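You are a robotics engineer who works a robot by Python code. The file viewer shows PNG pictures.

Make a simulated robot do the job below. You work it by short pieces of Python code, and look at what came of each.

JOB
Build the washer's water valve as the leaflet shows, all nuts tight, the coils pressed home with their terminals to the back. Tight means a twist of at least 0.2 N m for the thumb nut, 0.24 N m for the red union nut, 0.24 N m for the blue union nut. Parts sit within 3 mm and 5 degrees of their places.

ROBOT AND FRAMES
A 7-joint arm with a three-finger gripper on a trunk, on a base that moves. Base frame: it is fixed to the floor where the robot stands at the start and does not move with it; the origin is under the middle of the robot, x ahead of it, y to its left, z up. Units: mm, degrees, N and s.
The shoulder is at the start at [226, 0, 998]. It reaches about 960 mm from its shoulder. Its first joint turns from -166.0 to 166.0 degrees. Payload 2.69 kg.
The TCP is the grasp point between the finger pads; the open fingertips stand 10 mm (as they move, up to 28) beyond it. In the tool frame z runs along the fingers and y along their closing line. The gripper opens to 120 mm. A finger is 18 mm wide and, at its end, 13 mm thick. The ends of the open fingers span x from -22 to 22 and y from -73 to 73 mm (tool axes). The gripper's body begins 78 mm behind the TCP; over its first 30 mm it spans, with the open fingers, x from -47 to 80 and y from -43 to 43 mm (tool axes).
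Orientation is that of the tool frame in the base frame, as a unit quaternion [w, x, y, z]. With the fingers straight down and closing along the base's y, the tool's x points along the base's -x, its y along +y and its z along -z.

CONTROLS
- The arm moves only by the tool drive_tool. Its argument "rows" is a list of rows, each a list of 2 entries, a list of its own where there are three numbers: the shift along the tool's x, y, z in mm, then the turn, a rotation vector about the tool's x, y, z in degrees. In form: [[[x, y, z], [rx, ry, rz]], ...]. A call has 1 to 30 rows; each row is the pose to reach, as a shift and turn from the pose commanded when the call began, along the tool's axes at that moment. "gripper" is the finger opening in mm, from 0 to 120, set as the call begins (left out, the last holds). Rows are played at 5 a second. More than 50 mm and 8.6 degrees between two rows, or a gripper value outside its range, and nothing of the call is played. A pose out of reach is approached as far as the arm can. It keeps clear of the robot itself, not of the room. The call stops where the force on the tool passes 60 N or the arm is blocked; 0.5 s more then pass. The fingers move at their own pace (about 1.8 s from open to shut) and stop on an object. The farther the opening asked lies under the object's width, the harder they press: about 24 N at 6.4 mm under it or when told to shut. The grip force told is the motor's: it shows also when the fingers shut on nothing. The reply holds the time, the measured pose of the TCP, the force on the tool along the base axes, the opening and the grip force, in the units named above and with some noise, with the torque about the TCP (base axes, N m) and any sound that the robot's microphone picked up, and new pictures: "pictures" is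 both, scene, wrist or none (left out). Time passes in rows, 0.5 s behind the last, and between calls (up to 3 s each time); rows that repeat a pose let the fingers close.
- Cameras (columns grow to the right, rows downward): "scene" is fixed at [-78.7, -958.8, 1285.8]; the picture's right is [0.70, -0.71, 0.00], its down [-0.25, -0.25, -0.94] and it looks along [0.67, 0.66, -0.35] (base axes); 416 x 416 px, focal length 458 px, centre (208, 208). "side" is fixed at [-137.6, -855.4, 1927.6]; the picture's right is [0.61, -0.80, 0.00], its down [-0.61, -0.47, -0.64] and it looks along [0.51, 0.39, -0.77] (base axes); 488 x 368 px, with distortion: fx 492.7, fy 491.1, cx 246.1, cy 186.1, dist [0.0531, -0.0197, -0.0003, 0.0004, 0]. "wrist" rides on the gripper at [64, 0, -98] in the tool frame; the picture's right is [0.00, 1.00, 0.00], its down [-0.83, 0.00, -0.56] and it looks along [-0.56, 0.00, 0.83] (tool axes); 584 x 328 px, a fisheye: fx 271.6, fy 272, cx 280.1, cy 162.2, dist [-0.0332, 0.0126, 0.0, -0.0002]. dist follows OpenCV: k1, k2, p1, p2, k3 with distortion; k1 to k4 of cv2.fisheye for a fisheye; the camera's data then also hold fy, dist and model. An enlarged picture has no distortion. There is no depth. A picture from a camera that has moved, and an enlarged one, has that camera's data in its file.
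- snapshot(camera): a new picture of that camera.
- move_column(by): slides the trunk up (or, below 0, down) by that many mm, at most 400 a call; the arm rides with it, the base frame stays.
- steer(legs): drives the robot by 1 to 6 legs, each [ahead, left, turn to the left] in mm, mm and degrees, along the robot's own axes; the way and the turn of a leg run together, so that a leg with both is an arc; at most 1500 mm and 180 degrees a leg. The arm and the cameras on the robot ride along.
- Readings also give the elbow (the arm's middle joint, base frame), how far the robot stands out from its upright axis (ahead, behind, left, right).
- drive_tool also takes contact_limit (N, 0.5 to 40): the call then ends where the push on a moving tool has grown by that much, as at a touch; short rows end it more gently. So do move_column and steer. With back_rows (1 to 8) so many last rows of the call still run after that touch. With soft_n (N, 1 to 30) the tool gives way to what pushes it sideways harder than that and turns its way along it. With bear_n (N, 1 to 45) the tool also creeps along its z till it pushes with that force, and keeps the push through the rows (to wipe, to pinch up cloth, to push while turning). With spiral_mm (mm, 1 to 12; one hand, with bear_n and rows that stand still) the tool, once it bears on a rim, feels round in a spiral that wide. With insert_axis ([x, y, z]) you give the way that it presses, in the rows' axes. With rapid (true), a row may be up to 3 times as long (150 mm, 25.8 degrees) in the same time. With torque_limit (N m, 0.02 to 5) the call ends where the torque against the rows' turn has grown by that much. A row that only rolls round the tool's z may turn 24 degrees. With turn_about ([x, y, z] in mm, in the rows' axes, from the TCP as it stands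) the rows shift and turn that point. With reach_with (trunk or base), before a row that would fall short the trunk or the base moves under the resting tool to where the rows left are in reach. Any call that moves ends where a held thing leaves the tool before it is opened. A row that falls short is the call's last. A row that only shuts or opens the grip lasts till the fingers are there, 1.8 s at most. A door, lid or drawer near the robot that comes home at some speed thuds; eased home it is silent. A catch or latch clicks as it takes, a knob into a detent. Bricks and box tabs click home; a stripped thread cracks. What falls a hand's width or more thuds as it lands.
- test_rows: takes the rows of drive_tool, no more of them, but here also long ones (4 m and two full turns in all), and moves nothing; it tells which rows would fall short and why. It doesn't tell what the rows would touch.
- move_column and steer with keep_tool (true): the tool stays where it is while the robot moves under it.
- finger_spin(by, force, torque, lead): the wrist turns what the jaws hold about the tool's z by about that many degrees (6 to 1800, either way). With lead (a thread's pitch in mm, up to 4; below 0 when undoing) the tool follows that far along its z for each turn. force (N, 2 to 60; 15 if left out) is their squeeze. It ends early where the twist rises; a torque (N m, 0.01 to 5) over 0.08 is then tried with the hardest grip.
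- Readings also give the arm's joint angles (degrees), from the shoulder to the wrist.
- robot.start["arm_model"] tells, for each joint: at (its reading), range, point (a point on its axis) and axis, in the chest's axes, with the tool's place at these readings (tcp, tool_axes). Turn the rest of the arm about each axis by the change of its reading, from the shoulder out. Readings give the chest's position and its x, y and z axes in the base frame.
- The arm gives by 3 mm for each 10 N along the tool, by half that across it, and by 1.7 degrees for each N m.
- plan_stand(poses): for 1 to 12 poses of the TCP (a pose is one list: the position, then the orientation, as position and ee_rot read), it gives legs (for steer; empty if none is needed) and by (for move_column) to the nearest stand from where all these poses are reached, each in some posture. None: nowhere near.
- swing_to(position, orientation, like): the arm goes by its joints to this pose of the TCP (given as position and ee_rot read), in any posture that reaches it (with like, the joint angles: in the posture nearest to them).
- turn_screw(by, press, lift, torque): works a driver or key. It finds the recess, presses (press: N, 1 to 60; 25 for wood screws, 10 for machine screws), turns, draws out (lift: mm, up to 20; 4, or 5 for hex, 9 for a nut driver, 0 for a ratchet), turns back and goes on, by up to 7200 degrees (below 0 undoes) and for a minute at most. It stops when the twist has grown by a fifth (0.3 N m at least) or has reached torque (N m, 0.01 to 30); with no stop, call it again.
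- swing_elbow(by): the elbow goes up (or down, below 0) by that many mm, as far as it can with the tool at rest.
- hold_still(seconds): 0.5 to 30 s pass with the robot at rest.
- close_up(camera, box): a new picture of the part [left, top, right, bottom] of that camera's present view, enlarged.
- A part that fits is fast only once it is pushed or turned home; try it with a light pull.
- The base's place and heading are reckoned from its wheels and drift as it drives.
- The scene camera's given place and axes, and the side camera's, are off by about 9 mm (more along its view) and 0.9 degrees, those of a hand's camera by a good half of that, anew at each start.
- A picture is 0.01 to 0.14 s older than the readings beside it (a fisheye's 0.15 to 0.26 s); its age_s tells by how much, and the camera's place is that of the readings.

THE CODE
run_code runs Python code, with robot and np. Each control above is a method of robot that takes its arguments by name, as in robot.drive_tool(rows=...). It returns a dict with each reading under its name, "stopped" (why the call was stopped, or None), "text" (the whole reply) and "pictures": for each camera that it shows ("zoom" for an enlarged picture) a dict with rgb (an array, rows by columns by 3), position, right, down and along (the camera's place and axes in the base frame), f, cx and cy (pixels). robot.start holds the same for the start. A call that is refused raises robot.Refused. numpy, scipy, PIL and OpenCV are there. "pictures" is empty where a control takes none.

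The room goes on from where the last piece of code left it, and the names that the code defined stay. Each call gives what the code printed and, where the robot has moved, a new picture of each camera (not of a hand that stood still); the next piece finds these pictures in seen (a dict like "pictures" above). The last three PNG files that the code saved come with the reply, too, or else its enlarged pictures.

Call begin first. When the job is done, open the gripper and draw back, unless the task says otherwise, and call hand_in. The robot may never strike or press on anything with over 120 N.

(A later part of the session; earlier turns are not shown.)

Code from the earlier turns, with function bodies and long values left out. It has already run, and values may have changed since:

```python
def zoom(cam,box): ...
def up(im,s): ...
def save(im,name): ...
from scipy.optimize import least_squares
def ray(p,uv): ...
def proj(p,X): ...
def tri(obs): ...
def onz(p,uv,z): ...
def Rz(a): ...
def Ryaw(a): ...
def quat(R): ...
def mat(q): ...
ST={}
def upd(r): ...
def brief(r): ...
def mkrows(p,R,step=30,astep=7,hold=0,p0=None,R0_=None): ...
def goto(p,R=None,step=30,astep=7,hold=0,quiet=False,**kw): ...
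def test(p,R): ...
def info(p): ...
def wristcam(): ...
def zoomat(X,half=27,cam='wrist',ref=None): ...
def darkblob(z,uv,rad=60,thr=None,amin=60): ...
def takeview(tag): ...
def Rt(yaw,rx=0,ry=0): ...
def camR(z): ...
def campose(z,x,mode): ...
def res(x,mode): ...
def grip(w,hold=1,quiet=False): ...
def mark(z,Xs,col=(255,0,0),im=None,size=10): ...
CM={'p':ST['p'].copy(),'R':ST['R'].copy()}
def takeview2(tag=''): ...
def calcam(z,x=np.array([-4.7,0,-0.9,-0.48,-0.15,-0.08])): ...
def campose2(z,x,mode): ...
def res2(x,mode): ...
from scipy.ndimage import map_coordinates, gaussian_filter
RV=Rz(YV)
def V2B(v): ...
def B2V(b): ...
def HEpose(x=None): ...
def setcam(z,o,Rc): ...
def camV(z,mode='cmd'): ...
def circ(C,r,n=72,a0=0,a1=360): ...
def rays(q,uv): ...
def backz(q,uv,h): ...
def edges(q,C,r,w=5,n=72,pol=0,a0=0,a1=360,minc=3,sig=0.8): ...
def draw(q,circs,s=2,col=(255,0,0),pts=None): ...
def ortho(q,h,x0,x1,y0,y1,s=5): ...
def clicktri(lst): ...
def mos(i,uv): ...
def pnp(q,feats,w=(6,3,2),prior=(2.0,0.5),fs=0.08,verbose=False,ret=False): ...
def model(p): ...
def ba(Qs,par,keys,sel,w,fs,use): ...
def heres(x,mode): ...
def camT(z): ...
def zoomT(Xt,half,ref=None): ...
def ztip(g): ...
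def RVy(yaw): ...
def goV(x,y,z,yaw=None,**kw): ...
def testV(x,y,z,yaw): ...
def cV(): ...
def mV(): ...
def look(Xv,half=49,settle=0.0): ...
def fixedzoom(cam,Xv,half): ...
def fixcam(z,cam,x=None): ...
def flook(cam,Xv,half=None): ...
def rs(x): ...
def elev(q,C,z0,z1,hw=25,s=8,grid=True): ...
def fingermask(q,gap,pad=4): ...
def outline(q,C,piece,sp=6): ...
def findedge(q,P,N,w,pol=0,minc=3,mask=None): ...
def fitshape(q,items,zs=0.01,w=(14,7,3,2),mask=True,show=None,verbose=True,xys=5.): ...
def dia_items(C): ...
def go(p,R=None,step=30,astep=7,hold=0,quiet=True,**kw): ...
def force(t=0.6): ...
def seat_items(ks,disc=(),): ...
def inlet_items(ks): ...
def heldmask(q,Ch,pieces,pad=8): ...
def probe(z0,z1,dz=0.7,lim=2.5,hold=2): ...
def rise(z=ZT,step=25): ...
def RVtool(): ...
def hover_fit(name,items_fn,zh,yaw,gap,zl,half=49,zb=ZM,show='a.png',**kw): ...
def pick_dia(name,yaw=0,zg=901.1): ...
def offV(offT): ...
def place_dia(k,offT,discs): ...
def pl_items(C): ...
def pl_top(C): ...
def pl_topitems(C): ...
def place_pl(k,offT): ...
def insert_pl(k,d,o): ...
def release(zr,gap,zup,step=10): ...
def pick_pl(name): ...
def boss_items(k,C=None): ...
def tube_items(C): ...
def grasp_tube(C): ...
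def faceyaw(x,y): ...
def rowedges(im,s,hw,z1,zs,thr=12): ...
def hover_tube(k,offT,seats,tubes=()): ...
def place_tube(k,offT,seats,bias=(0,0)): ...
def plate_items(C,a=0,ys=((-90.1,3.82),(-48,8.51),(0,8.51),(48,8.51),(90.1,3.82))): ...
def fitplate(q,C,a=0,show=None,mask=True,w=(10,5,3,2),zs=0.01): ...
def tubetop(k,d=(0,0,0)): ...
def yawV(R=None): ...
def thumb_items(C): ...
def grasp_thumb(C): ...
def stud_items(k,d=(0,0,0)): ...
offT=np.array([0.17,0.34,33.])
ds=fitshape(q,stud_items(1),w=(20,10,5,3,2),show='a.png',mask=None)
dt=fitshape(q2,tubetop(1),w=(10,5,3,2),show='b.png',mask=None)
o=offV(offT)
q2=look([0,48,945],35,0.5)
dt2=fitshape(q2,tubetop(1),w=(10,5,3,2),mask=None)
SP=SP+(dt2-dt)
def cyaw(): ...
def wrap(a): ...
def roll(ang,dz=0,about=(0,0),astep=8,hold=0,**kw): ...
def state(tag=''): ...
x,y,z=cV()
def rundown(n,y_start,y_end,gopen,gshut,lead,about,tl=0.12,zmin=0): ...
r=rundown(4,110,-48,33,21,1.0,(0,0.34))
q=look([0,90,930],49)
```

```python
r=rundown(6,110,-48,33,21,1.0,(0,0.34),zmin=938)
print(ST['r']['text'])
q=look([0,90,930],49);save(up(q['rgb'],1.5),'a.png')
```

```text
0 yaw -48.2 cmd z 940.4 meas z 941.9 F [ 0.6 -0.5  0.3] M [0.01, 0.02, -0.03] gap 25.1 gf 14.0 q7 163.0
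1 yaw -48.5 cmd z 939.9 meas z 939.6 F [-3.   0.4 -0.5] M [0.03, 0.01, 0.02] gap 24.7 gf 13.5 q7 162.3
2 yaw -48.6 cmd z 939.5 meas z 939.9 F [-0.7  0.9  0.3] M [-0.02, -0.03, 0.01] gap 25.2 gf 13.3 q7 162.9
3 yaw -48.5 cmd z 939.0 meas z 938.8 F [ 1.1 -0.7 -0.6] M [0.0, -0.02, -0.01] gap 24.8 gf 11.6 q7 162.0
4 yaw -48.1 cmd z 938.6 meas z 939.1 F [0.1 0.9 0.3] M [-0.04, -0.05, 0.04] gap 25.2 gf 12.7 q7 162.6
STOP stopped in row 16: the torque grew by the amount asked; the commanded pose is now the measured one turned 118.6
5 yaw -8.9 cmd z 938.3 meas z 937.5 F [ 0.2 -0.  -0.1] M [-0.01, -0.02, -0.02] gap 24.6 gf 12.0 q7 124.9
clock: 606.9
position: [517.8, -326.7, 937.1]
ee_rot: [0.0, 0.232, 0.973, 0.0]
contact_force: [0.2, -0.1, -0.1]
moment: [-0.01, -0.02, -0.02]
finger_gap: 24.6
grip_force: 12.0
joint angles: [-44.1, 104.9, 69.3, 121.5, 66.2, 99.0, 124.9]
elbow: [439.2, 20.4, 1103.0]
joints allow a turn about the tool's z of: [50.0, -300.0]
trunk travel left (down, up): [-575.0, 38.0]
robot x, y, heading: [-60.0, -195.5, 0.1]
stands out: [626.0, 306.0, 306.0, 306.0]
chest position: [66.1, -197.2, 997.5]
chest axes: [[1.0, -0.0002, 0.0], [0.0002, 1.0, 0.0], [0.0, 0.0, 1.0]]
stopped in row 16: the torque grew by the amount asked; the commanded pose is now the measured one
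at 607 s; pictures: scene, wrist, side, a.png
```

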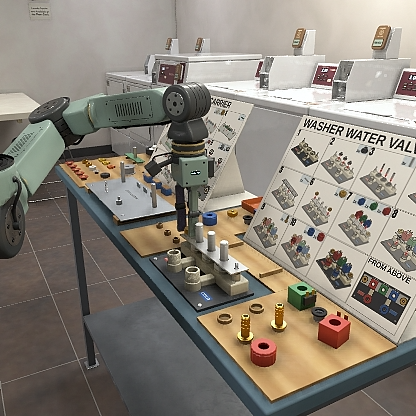

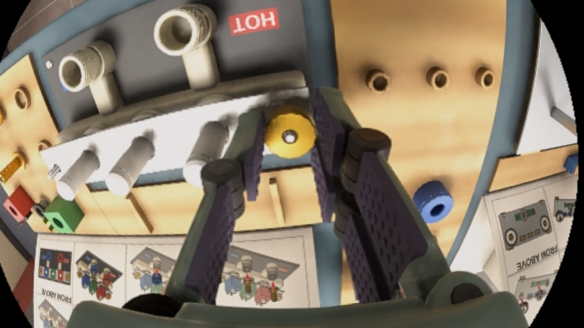

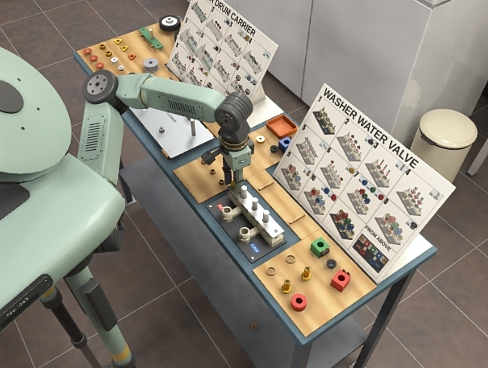

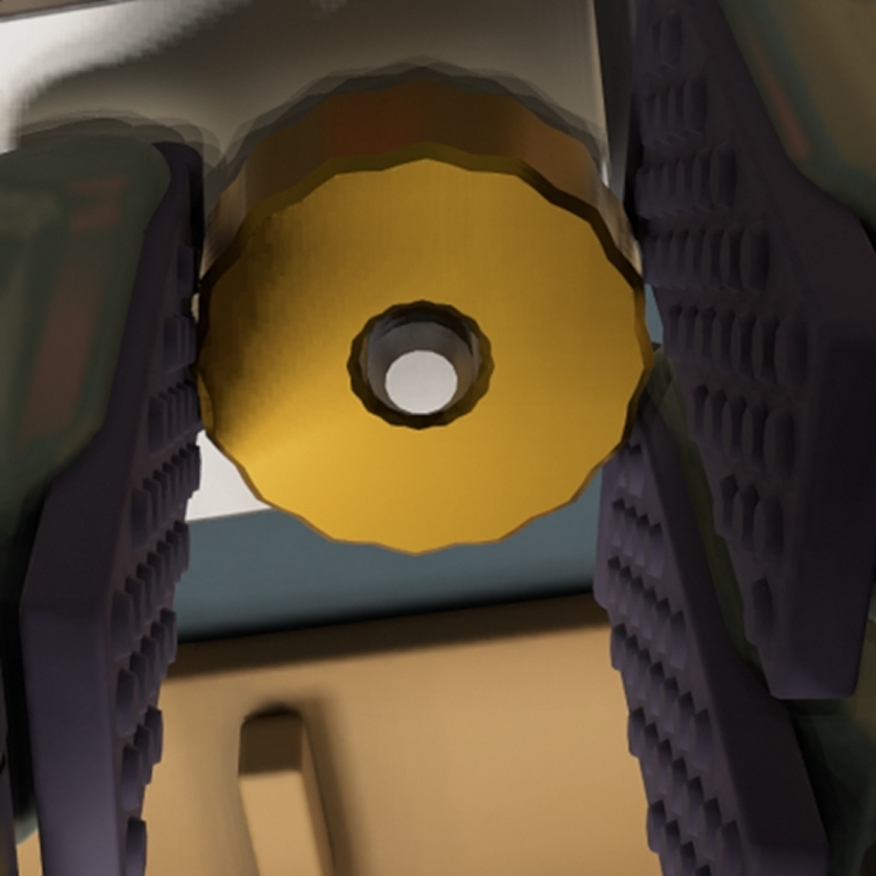

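```python
def moment(n=4):
    M=[ST['r']['moment']]
    for i in range(n-1): M.append(upd(robot.hold_still(seconds=0.5))['moment'])
    return np.mean(M,0)
def tighten(target,about,lead,step=1.0,maxang=40,M0=0.):
    tot=0;last=0
    while tot<maxang:
        r=roll(step,lead*step/360,about,astep=1,hold=1);tot+=step
        m=moment(4)[2]-M0
        print('turned %.1f yaw %.1f Mz %.3f'%(tot,yawV(),m),'F',(np.array(ST['r']['contact_force'])@RV).round(1),'gf',ST['r']['grip_force'])
        if m>=target or r['stopped']: break
    return m
grip(33,2,quiet=True);roll(-60,0,(0,0.34),contact_limit=6)
M0=moment(6);print('free',M0)
grip(12,3);print(moment(4))
m=tighten(0.30,(0,0.34),1.0,step=1.5,maxang=24,M0=M0[2])
```

```text
free [-0.02  0.   -0.01]
t 613.3 p [517.9, -326.8, 936.6] F [0.3, -0.6, -0.1] M [-0.01, -0.01, 0.0] gap 24.9 gf 23.7 stop None
[ 0.    0.01 -0.  ]
turned 1.5 yaw 49.6 Mz 0.068 F [-0.4  0.5 -0.1] gf 24.4
turned 3.0 yaw 48.1 Mz 0.065 F [ 0.4 -0.1  0.5] gf 24.0
turned 4.5 yaw 46.7 Mz 0.075 F [ 0.3  0.5 -0.4] gf 24.2
turned 6.0 yaw 45.1 Mz 0.048 F [ 0.6 -0.2 -0.9] gf 23.4
turned 7.5 yaw 43.5 Mz 0.095 F [ 0.  -0.7  0.5] gf 23.8
turned 9.0 yaw 42.2 Mz 0.085 F [-0.4 -0.8 -0.6] gf 23.5
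turned 10.5 yaw 40.4 Mz 0.097 F [ 0.   0.  -0.5] gf 23.9
turned 12.0 yaw 39.0 Mz 0.090 F [-0.6 -0.4  0.3] gf 24.1
turned 13.5 yaw 37.6 Mz 0.083 F [ 0.2 -0.3 -0.5] gf 23.9
turned 15.0 yaw 36.3 Mz 0.072 F [ 0.7  0.8 -0.5] gf 24.0
turned 16.5 yaw 34.7 Mz 0.083 F [ 0.3 -0.1  0.7] gf 23.9
turned 18.0 yaw 33.4 Mz 0.080 F [ 0.   0.  -0.1] gf 23.9
turned 19.5 yaw 31.8 Mz 0.095 F [0.2 0.1 0.2] gf 23.8
turned 21.0 yaw 30.5 Mz 0.085 F [ 0.3 -0.4  0.4] gf 23.5
turned 22.5 yaw 28.9 Mz 0.087 F [-0.6 -0.5  0.2] gf 24.1
turned 24.0 yaw 27.4 Mz 0.077 F [-0.2 -0.6 -0.3] gf 24.3
at 651 s; pictures: scene, wrist, side
```

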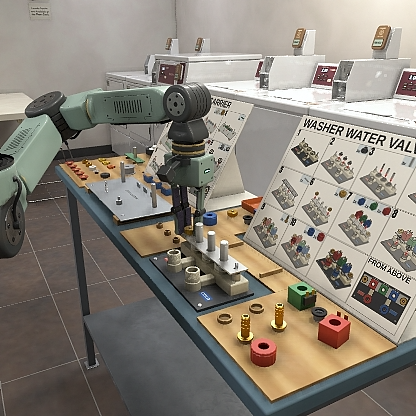

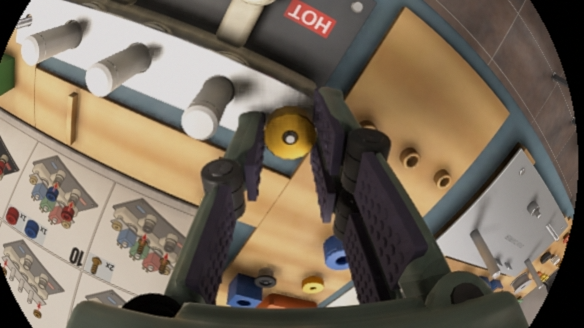

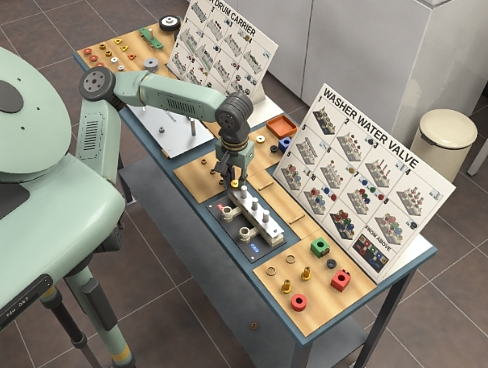

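```python
def flutephase(q,C,r=12.6,n=None):
    P=circ(C,r,720);G=gaussian_filter(q['rgb'].astype(np.float32),(1,1,0))
    return q
ims=[zoomT([0,0.3,20],35)['rgb']]
for i in range(2):
    m=tighten(0.30,(0,0.34),1.0,step=5,maxang=10,M0=M0[2])
    ims.append(zoomT([0,0.3,20],35)['rgb'])
save(np.hstack(ims),'a.png')
```

```text
turned 5.0 yaw 22.0 Mz 0.120 F [-2.8  0.2  0.2] gf 23.8
turned 10.0 yaw 17.0 Mz 0.130 F [-3.1  0.2  0.1] gf 23.8
turned 5.0 yaw 12.2 Mz 0.102 F [-1.3  0.1  0.1] gf 23.7
turned 10.0 yaw 7.4 Mz 0.125 F [0.5 0.2 0.7] gf 24.3
at 662 s; pictures: scene, wrist, side, a.png
```

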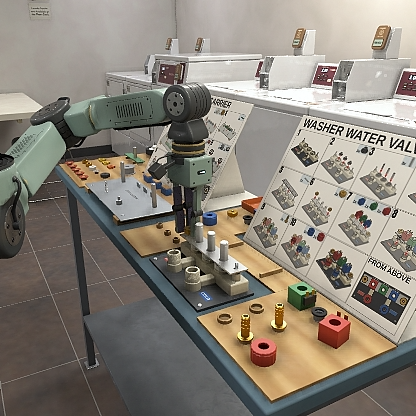

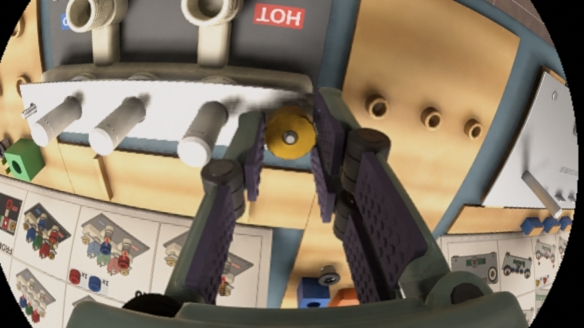

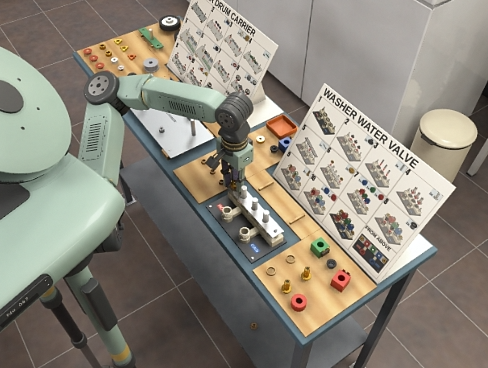

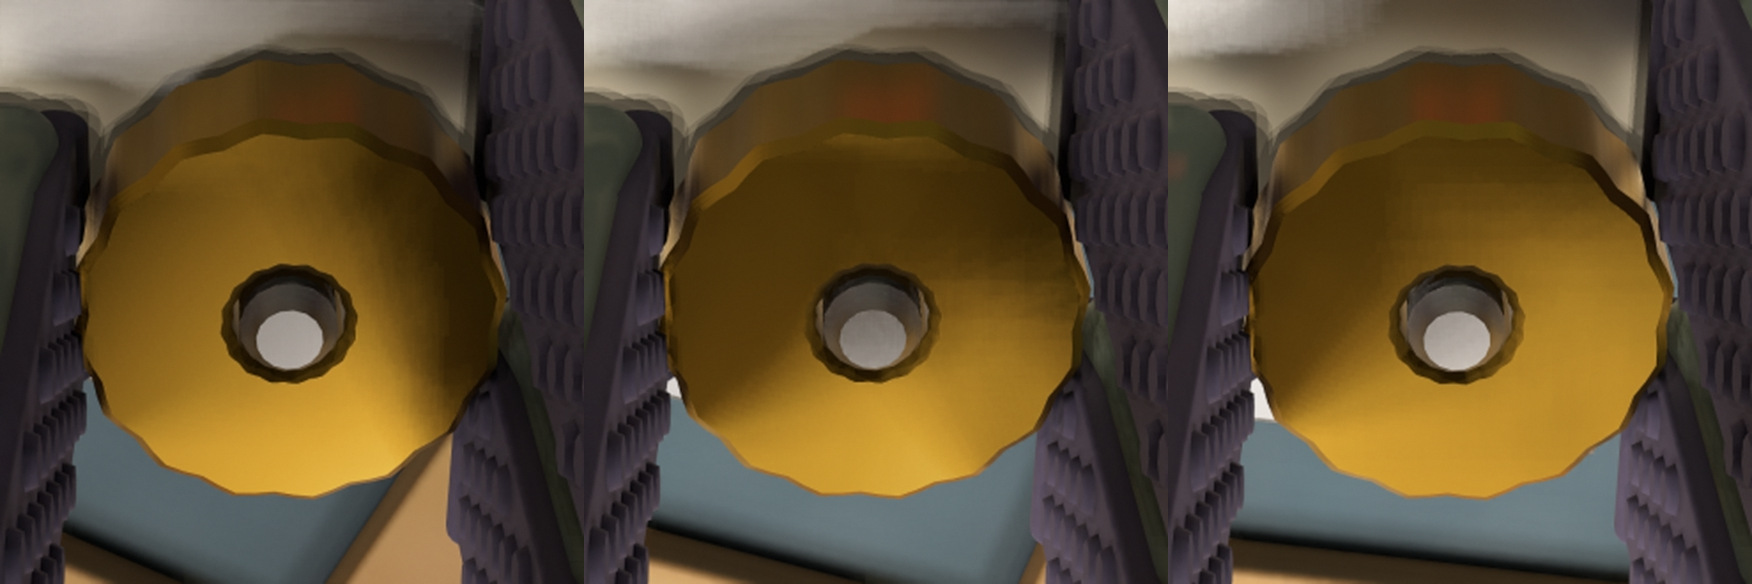

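```python
def tighten(target,about,lead,step=1.0,maxang=40,M0=0.,astep=2.5):
    tot=0
    while tot<maxang:
        r=roll(step,lead*step/360,about,astep=astep,hold=1);tot+=step
        m=moment(4)[2]-M0
        print('turned %.1f yaw %.1f Mz %.3f'%(tot,yawV(),m),'F',(np.array(ST['r']['contact_force'])@RV).round(1),'gf',ST['r']['grip_force'])
        if m>=target or r['stopped']: break
    return m
grip(33,2,quiet=True);roll(-(100-cyaw()),0,(0,0.34),contact_limit=6)
M0=moment(6);print('free',M0)
grip(12,3);ims=[zoomT([0,0.3,20],35)['rgb']]
m=tighten(0.28,(0,0.34),1.0,step=8,maxang=136,M0=0)
ims.append(zoomT([0,0.3,20],35)['rgb']);save(np.hstack(ims),'a.png')
```

```text
free [-0.01 -0.01  0.01]
t 669.1 p [517.6, -326.6, 939.5] F [-0.7, -0.2, 0.7] M [0.02, 0.0, -0.02] gap 25.0 gf 23.9 stop None
turned 8.0 yaw -268.5 Mz 0.125 F [-1.3 -2.3  0.3] gf 24.1
turned 16.0 yaw 83.9 Mz 0.130 F [-1.7 -2.5 -0.2] gf 23.8
turned 24.0 yaw 75.7 Mz 0.087 F [-1.5 -3.6  1. ] gf 23.9
turned 32.0 yaw 68.0 Mz 0.092 F [-0.5 -0.5  0.5] gf 24.2
turned 40.0 yaw 60.0 Mz 0.130 F [-2.1 -3.3  1.2] gf 24.2
turned 48.0 yaw 51.7 Mz 0.125 F [-2.2 -2.8  0.1] gf 24.1
turned 56.0 yaw 43.7 Mz 0.135 F [-2.9 -3.8  0.2] gf 24.1
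turned 64.0 yaw 35.8 Mz 0.097 F [-1.2 -3.4 -0.5] gf 23.7
turned 72.0 yaw 27.7 Mz 0.100 F [-2.8 -2.4  0.2] gf 24.1
turned 80.0 yaw 19.7 Mz 0.118 F [-2.3 -3.  -0.4] gf 23.9
turned 88.0 yaw 11.8 Mz 0.122 F [-2.2 -2.1  0. ] gf 24.0
turned 96.0 yaw 4.1 Mz 0.128 F [-4.3 -2.1  0. ] gf 24.0
turned 104.0 yaw -4.3 Mz 0.103 F [-2.1 -1.9 -0.6] gf 24.0
turned 112.0 yaw -12.0 Mz 0.110 F [-2.4 -2.4  0.7] gf 23.8
turned 120.0 yaw -20.2 Mz 0.092 F [-1.2 -3.  -0.4] gf 23.4
turned 128.0 yaw -28.2 Mz 0.150 F [-4.5 -0.8 -0.3] gf 23.9
turned 136.0 yaw -36.2 Mz 0.077 F [-3.9 -0.5 -0.2] gf 24.5
at 715 s; pictures: scene, wrist, side, a.png
```

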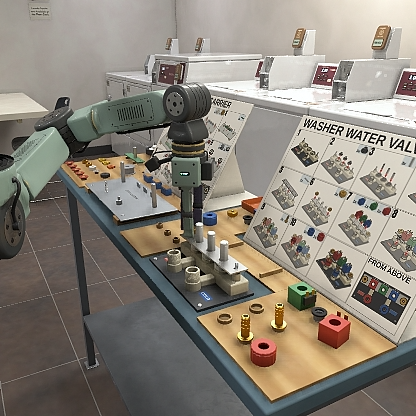

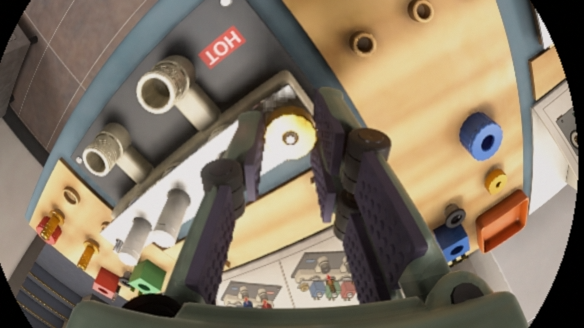

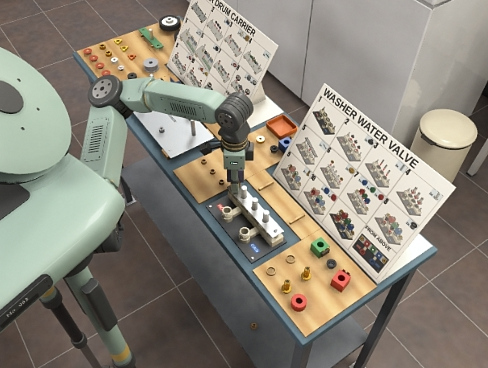

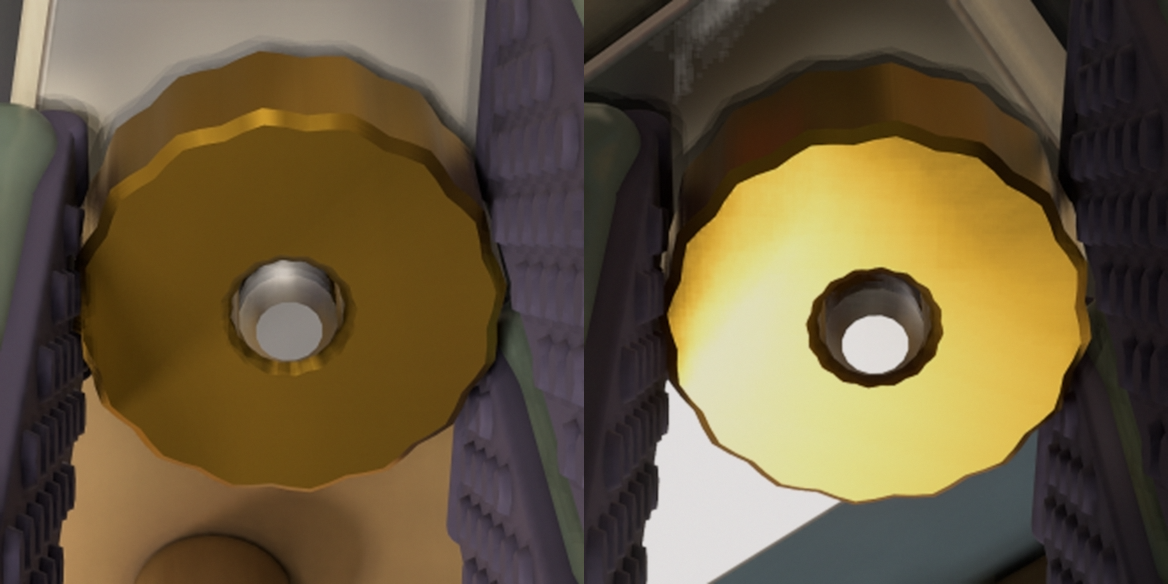

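```python
LOG=[]
KNOWN=('clock','position','ee_rot','contact_force','mean force','moment','finger_gap','grip_force','joint angles','elbow','trunk travel','robot x','stands out','chest ','joints allow')
def upd(r):
    if 'position' in r:
        ST['r']=r;ST['p']=np.array(r['position'],float);ST['R']=mat(r['ee_rot'])
        LOG.append({k:v for k,v in r.items() if k!='pictures'})
        for l in r['text'].split('\n'):
            if not l.startswith(KNOWN): print('  >>',l)
    return r
print([upd(robot.hold_still(seconds=0.5))['moment'][2] for i in range(8)])
grip(33,2,quiet=True);roll(-(60-cyaw()),0,(0,0.34),contact_limit=6)
print([upd(robot.hold_still(seconds=0.5))['moment'][2] for i in range(4)],cV(),cyaw())
save(np.hstack([elev(flook(c,(0,90,915)),(0,90,0),895,935,25,14) for c in('scene','side')]),'b.png')
q=look([0,90,922],35);d=fitshape(q,stud_items(1),w=(20,10,5,3,2),mask=None,show='a.png')
```

```text
[0.07, 0.05, 0.07, 0.08, 0.02, 0.08, 0.07, 0.05]
[-0.03, 0.0, 0.01, -0.02] [  0.53  89.59 937.78] 59.99999999999997
fit shift [-0.44 -1.34 -0.  ] n 34 inl 0.97 bias px 0.59
at 725 s; pictures: scene, wrist, side, b.png, a.png
```

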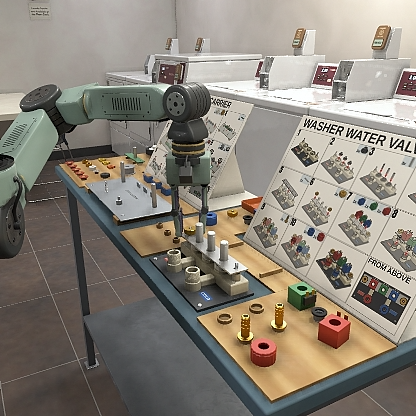

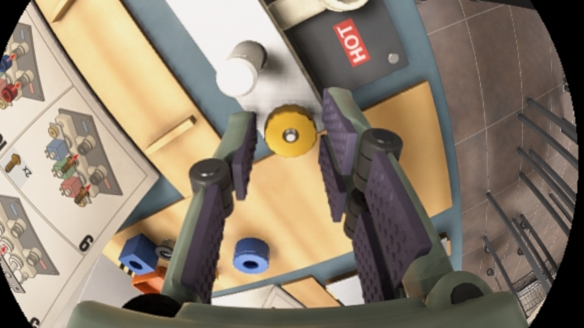

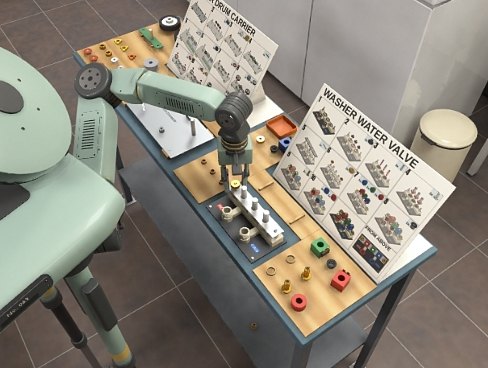

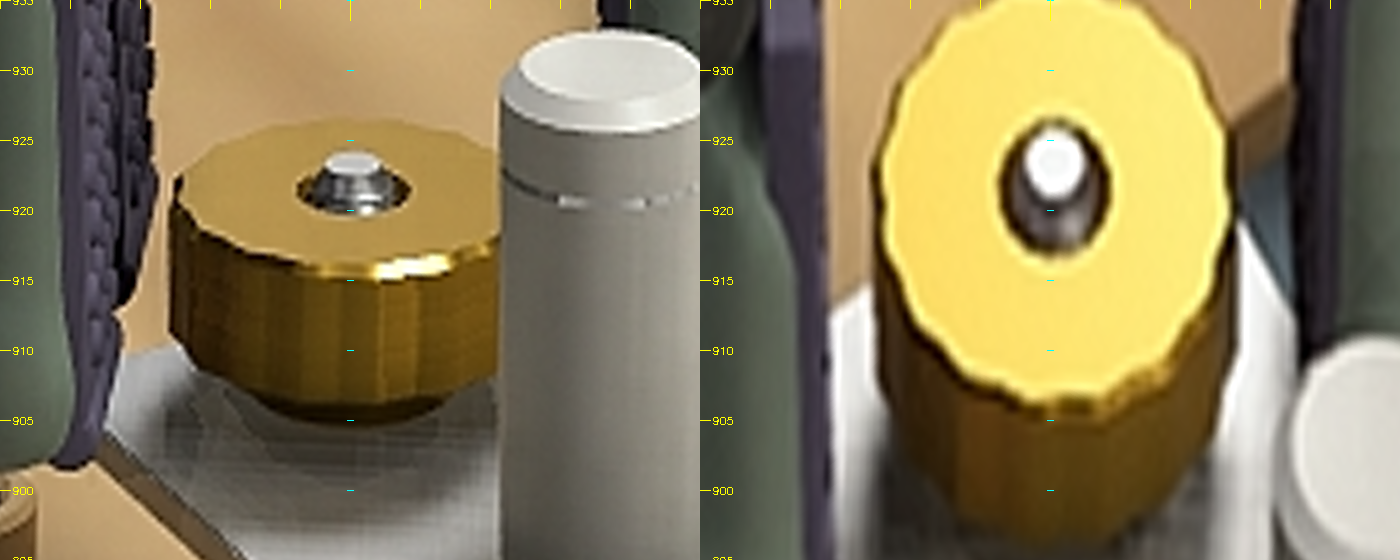

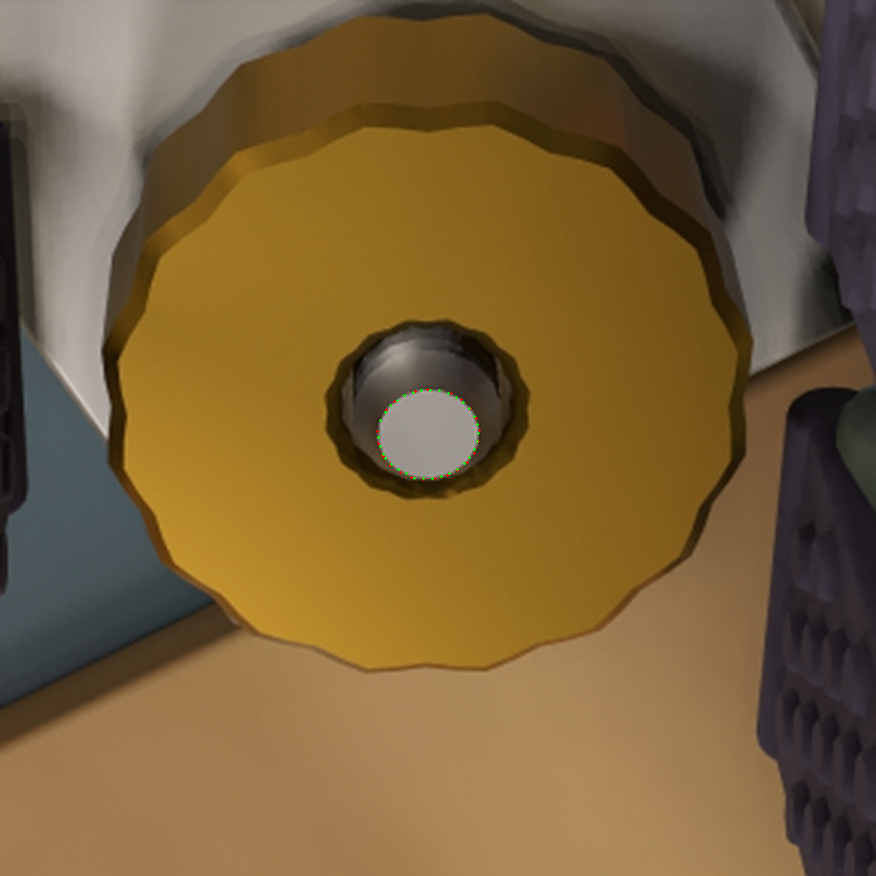

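```python
def nutangle(Cv,r,h,n=16,half=35,rin=None,ret=False):
    """knurl phase (deg, mod 360/n) of a fluted nut in the valve frame, from the far outline of its top"""
    q=look([Cv[0],Cv[1],h],half)
    d=fitshape(q,[((Cv[0],Cv[1],h),[(rin,0)],0)],w=(20,10,5,3,2),verbose=False,mask=None)
    C=np.array([Cv[0],Cv[1],h])+d
    far=np.degrees(np.arctan2(*(C-q['position'])[1::-1]))
    a=np.radians(far+np.linspace(-56.25,56.25,180))
    P=np.c_[C[0]+r*np.cos(a),C[1]+r*np.sin(a),np.full(len(a),h-0.6)]
    uv=proj(q,P);N=proj(q,P+0.1*np.c_[np.cos(a),np.sin(a),0*a])-uv;N/=np.linalg.norm(N,axis=1)[:,None]
    E,ok=findedge(q,uv,N,14)
    X=backz(q,E[ok],h-0.6)-C;rr=np.hypot(X[:,0],X[:,1]);aa=np.arctan2(X[:,1],X[:,0])
    A=np.c_[np.ones(len(aa)),np.cos(aa),np.sin(aa),np.cos(n*aa),np.sin(n*aa)]
    s=least_squares(lambda c:A@c-rr,[r,0,0,0,0],loss='soft_l1',f_scale=0.05).x
    ph=(np.degrees(np.arctan2(s[4],s[3]))/n)%(360/n)
    return (ph,np.hypot(s[3],s[4]),C) if not ret else (ph,C,q)
ph,amp,Cn=nutangle((0,89.3),12.9,921.3,rin=4.0);print(ph,amp,Cn)
o=offV(np.array([0,0.34,0]));x,y,z=cV()
goV(x+0.6*(Cn[0]-o[0]-x),y+0.6*(Cn[1]-o[1]-y),z,step=3)
grip(12,3);print(force())
print(nutangle(Cn,12.9,921.3,rin=4.0))
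for tl in(0.2,0.3):
    r=roll(10,0,(0,0.34),astep=1.0,torque_limit=tl);state(tl);print(nutangle(Cn,12.9,921.3,rin=4.0))
```

```text
5.151885504677661 0.2105516427798727 [ -0.39  88.82 921.3 ]
t 726.4 p [517.1, -326.2, 938.4] F [-0.7, 0.7, -1.2] M [0.04, 0.02, -0.01] gap 25.3 gf 23.9 stop None
[-1.65 -0.43  0.  ]
(np.float64(5.2137467913307685), np.float64(0.18632844528376424), array([ -0.05,  89.08, 921.3 ]))
  >> stopped in row 3: the torque grew by the amount asked; the commanded pose is now the measured one
STOP stopped in row 3: the torque grew by the amount asked; the commanded pose is now the measured one turned 2.5
0.2 yaw 57.2 cmd z 937.8 meas z 938.8 F [-0.3 -0.9  0.2] M [-0.05, -0.03, 0.02] gap 25.3 gf 23.3 q7 60.9
(np.float64(4.429879618501216), np.float64(0.17657397106427114), array([  0.02,  89.31, 921.3 ]))
0.3 yaw 48.0 cmd z 937.8 meas z 938.6 F [-0.6  0.2  0.2] M [0.0, 0.0, 0.18] gap 25.3 gf 23.8 q7 69.5
(np.float64(0.281107936621439), np.float64(0.19333978502060384), array([ -0.14,  89.3 , 921.3 ]))
at 732 s; pictures: scene, wrist, side, 1095_zoom.png, 1097_zoom.png, 1099_zoom.png
```

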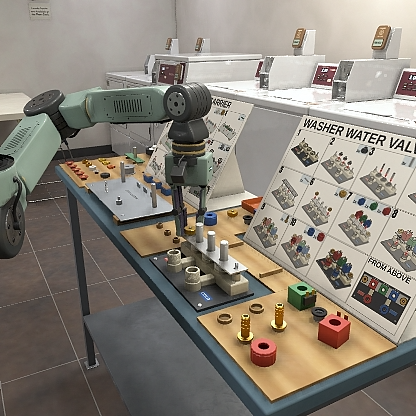

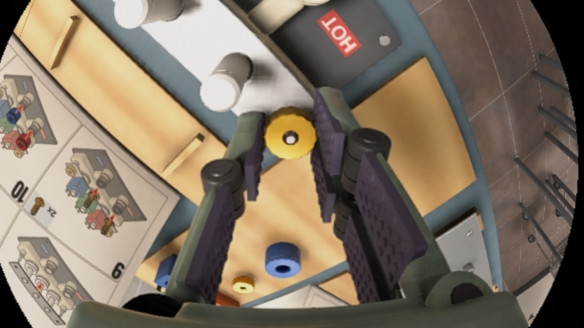

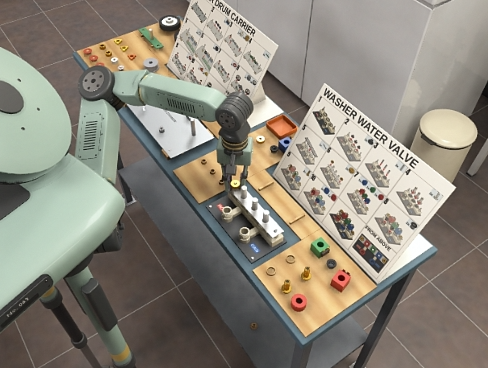

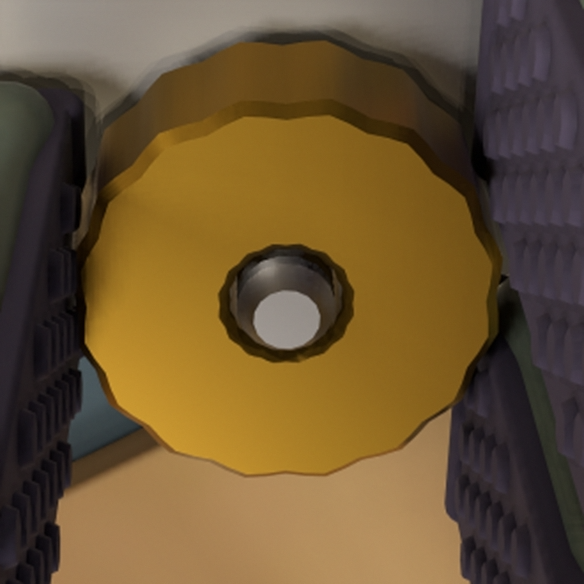

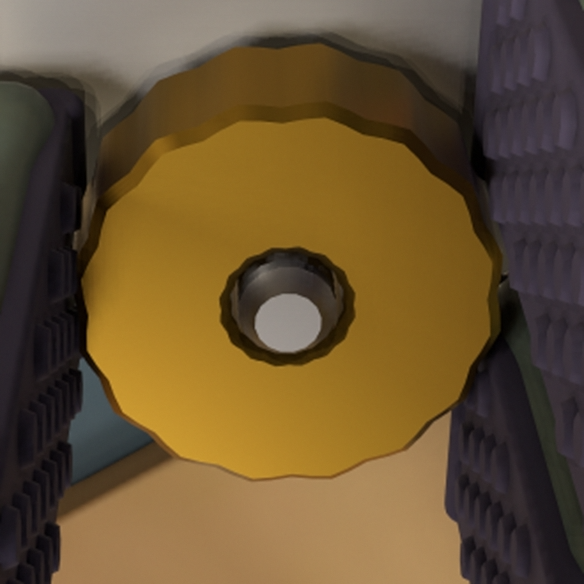

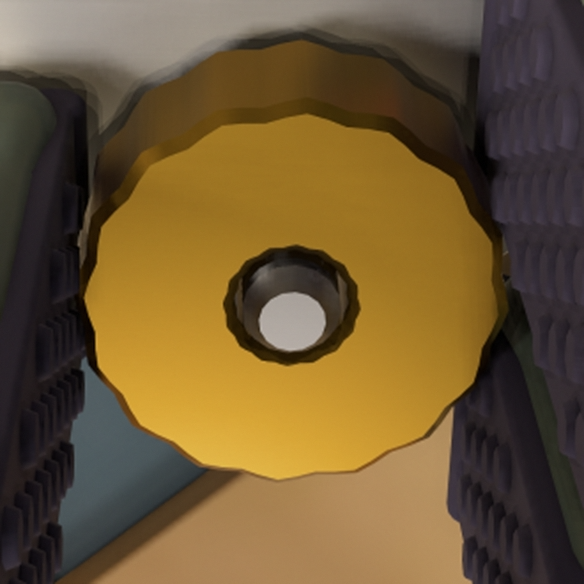

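```python
def tight_track(Cn,r,h,rin,about,lims,step=10,astep=1.0,n=16):
    ph,_,Cn=nutangle(Cn,r,h,n=n,rin=rin);tot=0
    for tl in lims:
        y0=cyaw();rr=roll(step,0,about,astep=astep,torque_limit=tl)
        p2,amp,Cn=nutangle(Cn,r,h,n=n,rin=rin);dp=(ph-p2+3)%(360/n)-3;ph=p2;tot+=dp
        print('limit %.2f hand %.1f nut %.1f (sum %.1f)'%(tl,wrap(y0-cyaw()),dp,tot),'HIT' if rr['stopped'] else '','Mz',rr['moment'][2],'F',(np.array(rr['contact_force'])@RV).round(1),'yaw %.0f'%cyaw(),'amp %.2f'%amp)
    return Cn
upd(robot.hold_still(seconds=3))
Cn=tight_track(Cn,12.9,921.3,4.0,(0,0.34),[0.24,0.27,0.4,0.4,0.4,0.4,0.4,0.4])
save(zoomT([0,0.3,20],35)['rgb'],'a.png')
```

```text
limit 0.24 hand 10.0 nut 3.5 (sum 3.5)  Mz 0.16 F [-0.8 -0.5 -0.1] yaw 38 amp 0.20
limit 0.27 hand 10.0 nut 1.4 (sum 4.9)  Mz 0.1 F [ 0.2 -0.3  0.2] yaw 28 amp 0.20
limit 0.40 hand 10.0 nut 3.3 (sum 8.2)  Mz 0.19 F [-0.7  0.5 -0.1] yaw 18 amp 0.14
limit 0.40 hand 10.0 nut 1.2 (sum 9.4)  Mz 0.18 F [-1.  -0.  -0.4] yaw 8 amp 0.20
limit 0.40 hand 10.0 nut 2.4 (sum 11.8)  Mz 0.22 F [-2.8  2.4  1.1] yaw -2 amp 0.21
limit 0.40 hand 10.0 nut 1.5 (sum 13.3)  Mz 0.23 F [-0.1  1.1 -0.2] yaw -12 amp 0.21
limit 0.40 hand 10.0 nut 2.6 (sum 15.9)  Mz 0.18 F [-1.8  3.1  1.1] yaw -22 amp 0.20
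limit 0.40 hand 10.0 nut 0.2 (sum 16.1)  Mz 0.18 F [-1.5 -0.8 -0.4] yaw -32 amp 0.19
at 754 s; pictures: scene, wrist, side, a.png
```

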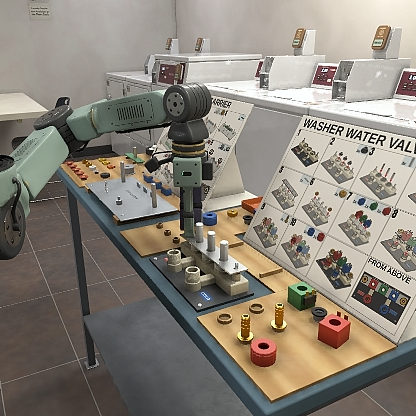

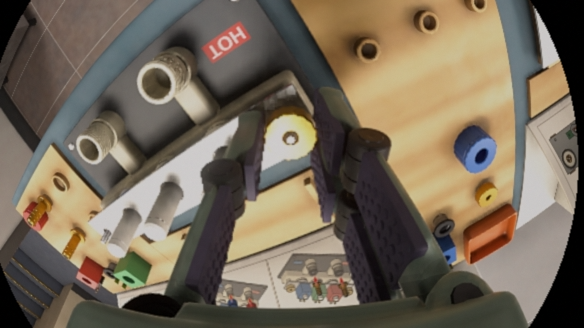

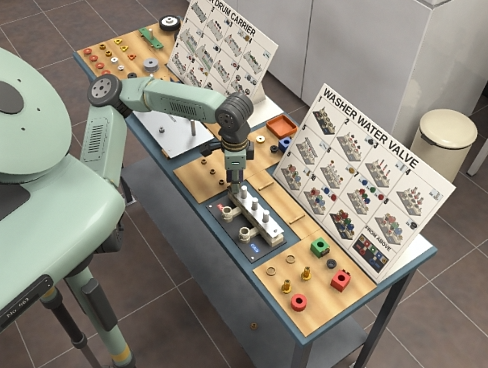

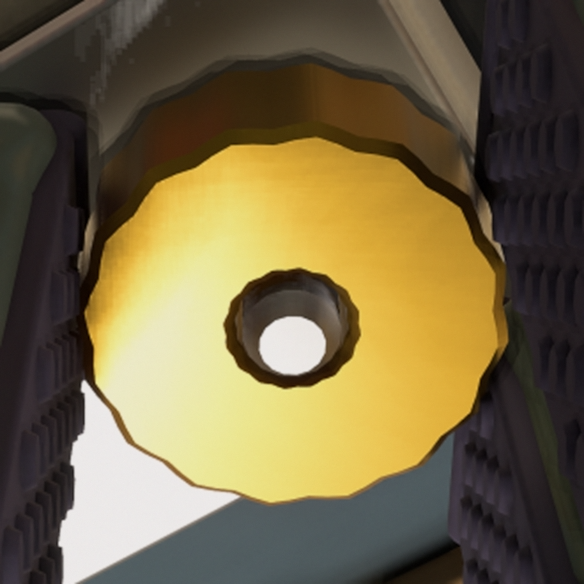

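```python
grip(33,2,quiet=True);roll(-(40-cyaw()),0,(0,0.34),contact_limit=6)
ph0,_,Cn=nutangle(Cn,12.9,921.3,rin=4.0);print(ph0,Cn,cV())
grip(12,3)
y0=yawV();p0=ST['p'].copy()
r=upd(robot.finger_spin(by=24,force=60,torque=0.3,lead=1.0));print(r['text']);print(y0,yawV(),ST['p']-p0)
CM['R']=CM['R']@Rz(wrap(y0-yawV()))
print(nutangle(Cn,12.9,921.3,rin=4.0))
save(zoomT([0,0.3,20],35)['rgb'],'a.png')
```

```text
10.157602558255869 [  0.02  89.43 921.3 ] [  0.08  88.94 937.78]
t 758.4 p [517.2, -326.6, 937.6] F [-0.6, 0.7, -1.0] M [-0.01, -0.03, 0.07] gap 25.6 gf 24.1 stop None
  >> fingers rolled: 24.0
  >> strokes: 1
clock: 763.0
position: [517.5, -326.3, 937.6]
ee_rot: [-0.003, 0.016, 1.0, 0.0]
contact_force: [1.3, 0.9, 0.8]
mean force: [-0.03, 0.18, -0.13]
moment: [0.02, -0.01, -0.03]
finger_gap: 38.0
grip_force: 0.0
joint angles: [-44.0, 105.2, 69.4, 121.2, 65.8, 99.1, 100.0]
elbow: [437.4, 19.9, 1104.7]
trunk travel left (down, up): [-575.0, 39.0]
robot x, y, heading: [-60.0, -195.5, 0.1]
stands out: [626.0, 306.0, 306.0, 306.0]
chest position: [66.7, -195.5, 996.4]
chest axes: [[1.0, -0.0002, 0.0], [0.0002, 1.0, 0.0], [0.0, 0.0, 1.0]]
fingers rolled: 24.0
strokes: 1
40.09739643513356 16.116707979820248 [0.3 0.3 0. ]
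(np.float64(6.7727583177206965), np.float64(0.19787334411260266), array([ -0.1 ,  89.02, 921.3 ]))
at 763 s; pictures: scene, wrist, side, a.png
```

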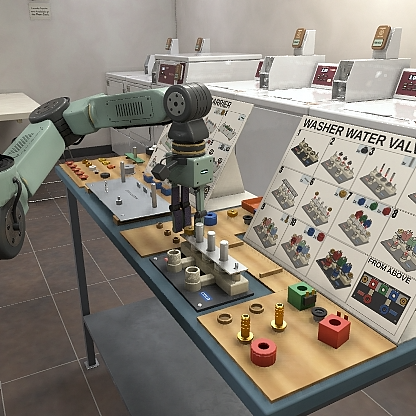

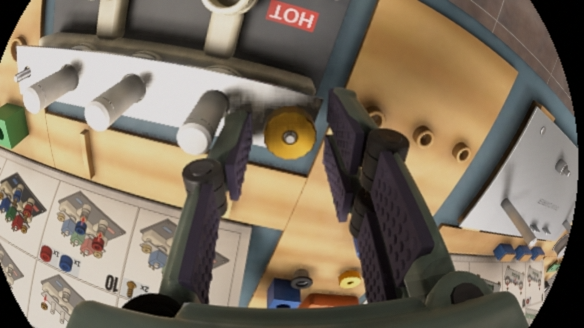

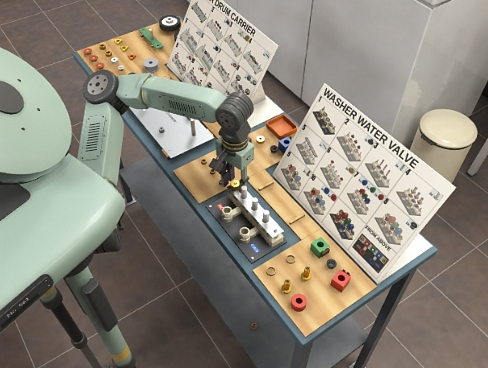

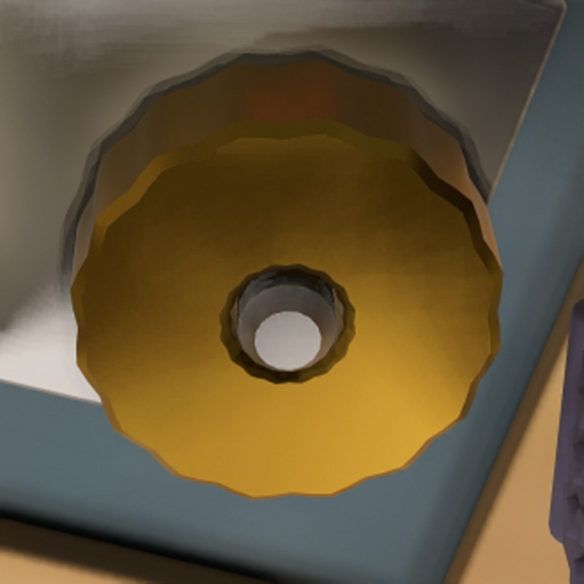

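```python
def fspin(by,torque,lead,force=60):
    y0=yawV()
    r=upd(robot.finger_spin(by=by,force=force,torque=torque,lead=lead))
    a=wrap(y0-yawV());CM['R']=CM['R']@Rz(a);CM['p']=CM['p']+np.array([0,0,-lead*r.get('fingers rolled',a)/360]);print('hand turned',round(a,1),r['stopped'])
    return r
for i in range(2):
    ph0,_,Cn=nutangle(Cn,12.9,921.3,rin=4.0)
    r=fspin(12,0.3,1.0)
    ph1,_,Cn=nutangle(Cn,12.9,921.3,rin=4.0);print(ph0,ph1,(ph0-ph1)%22.5,cyaw())
save(zoomT([0,0.3,20],35)['rgb'],'a.png')
```

```text
>> fingers rolled: 12.0
  >> strokes: 1
hand turned 12.3 None
6.810973072890784 5.867970599416839 0.9430024734739444 3.716309458442069
  >> fingers rolled: 12.0
  >> strokes: 1
hand turned 12.1 None
6.0100081348921695 4.919636208153133 1.0903719267390368 -8.38373904483116
at 773 s; pictures: scene, wrist, side, a.png
```

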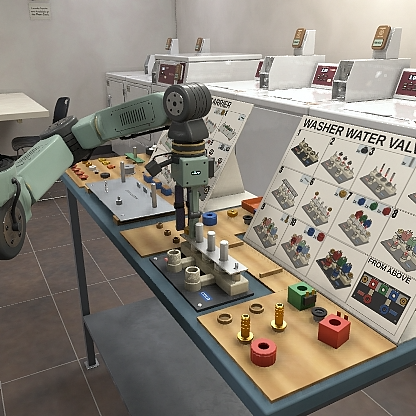

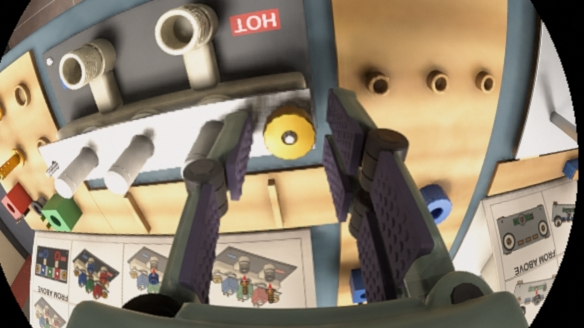

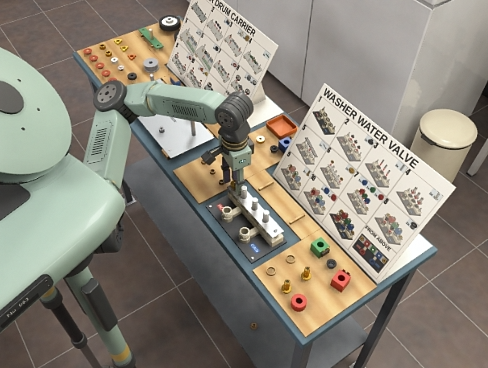

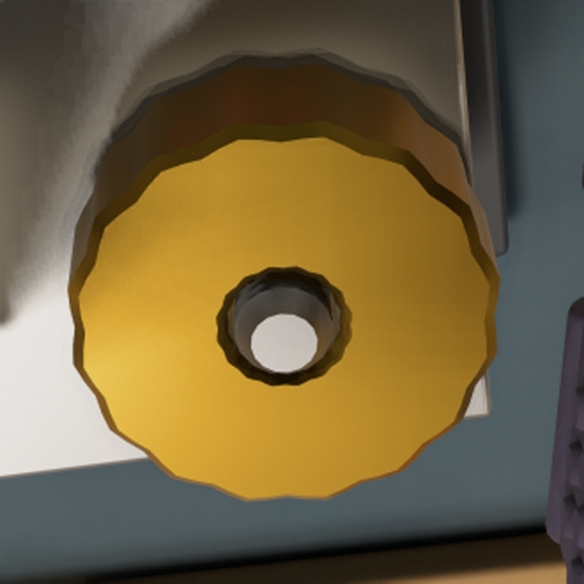

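```python
grip(33,2,quiet=True);roll(-(100-cyaw()),0,(0,0.34),contact_limit=6)
def torque_test(Cn,r,h,rin,about,lims,gopen,gshut,step=14,astep=2.0,n=16):
    for tl in lims:
        grip(gopen,2,quiet=True);ph,_,Cn=nutangle(Cn,r,h,n=n,rin=rin);grip(gshut,3,quiet=True);m0=moment(3)[2]
        y0=cyaw();rr=roll(step,0,about,astep=astep,torque_limit=tl)
        p2,amp,Cn=nutangle(Cn,r,h,n=n,rin=rin);dp=(ph-p2+3)%(360/n)-3
        print('limit %.2f m0 %.2f hand %.1f nut %.1f'%(tl,m0,wrap(y0-cyaw()),dp),'HIT' if rr['stopped'] else 'no','Mz',rr['moment'][2],'F',(np.array(rr['contact_force'])@RV).round(1),'yaw %.0f'%cyaw())
    return Cn
Cn=torque_test(Cn,12.9,921.3,4.0,(0,0.34),[0.21,0.23,0.25,0.27,0.29,0.32],33,12)
save(zoomT([0,0.3,20],35)['rgb'],'a.png')
```

```text
>> stopped in row 3: the torque grew by the amount asked; the commanded pose is now the measured one
STOP stopped in row 3: the torque grew by the amount asked; the commanded pose is now the measured one turned 3.3
limit 0.21 m0 0.05 hand 3.3 nut 0.6 HIT Mz -0.06 F [0.4 0.  0.9] yaw -263
limit 0.23 m0 0.07 hand 14.0 nut 1.6 no Mz 0.19 F [-0.  -0.6 -0.6] yaw 83
limit 0.25 m0 0.03 hand 14.0 nut 0.0 no Mz 0.19 F [ 0.   1.3 -0.3] yaw 69
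limit 0.27 m0 -0.03 hand 14.0 nut 3.3 no Mz 0.19 F [0.2 0.7 2.8] yaw 55
limit 0.29 m0 0.06 hand 14.0 nut 2.9 no Mz 0.17 F [-0.9  0.1  0.4] yaw 41
limit 0.32 m0 0.02 hand 14.0 nut 3.6 no Mz 0.2 F [ 0.6 -0.1  0.6] yaw 27
at 807 s; pictures: scene, wrist, side, a.png
```

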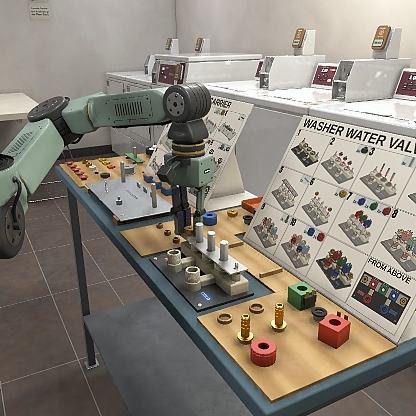

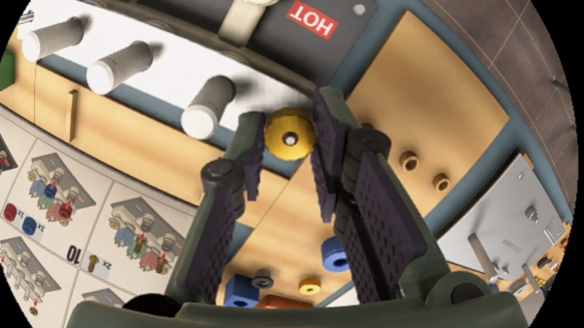

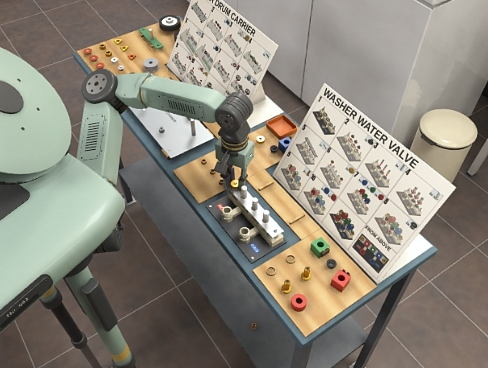

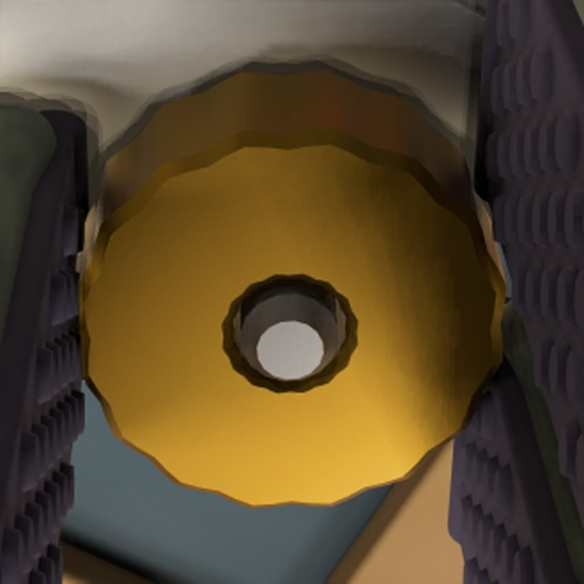

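```python
def at_yaw(y,about,gopen): 
    grip(gopen,2,quiet=True);roll(-wrap(y-cyaw()),0,about,contact_limit=6)
at_yaw(60,(0,0.34),33)
ph,_,Cn=nutangle(Cn,12.9,921.3,rin=4.0)
for g,astep in((21.5,2),(19.5,2),(12,2),(12,8)):
    grip(g,3,quiet=True);gf=ST['r']['grip_force'];t0=ST['r']['clock']
    rr=roll(48,0,(0,0.34),astep=astep);M=rr['moment'][2];t1=rr['clock']
    at_yaw(60,(0,0.34),33)
    p2,_,Cn=nutangle(Cn,12.9,921.3,rin=4.0);print('grip',gf,'speed',astep*5,'time',round(t1-t0,1),'Mz',M,'nut',round((ph-p2+3)%22.5-3,1));ph=p2
save(zoomT([0,0.3,20],35)['rgb'],'a.png')
```

```text
grip 11.6 speed 10 time 5.2 Mz 0.09 nut -2.4
grip 18.4 speed 10 time 5.1 Mz 0.1 nut 1.0
grip 24.2 speed 10 time 5.1 Mz 0.18 nut 4.9
grip 23.8 speed 40 time 1.6 Mz 0.14 nut 0.9
at 841 s; pictures: scene, wrist, side, a.png
```

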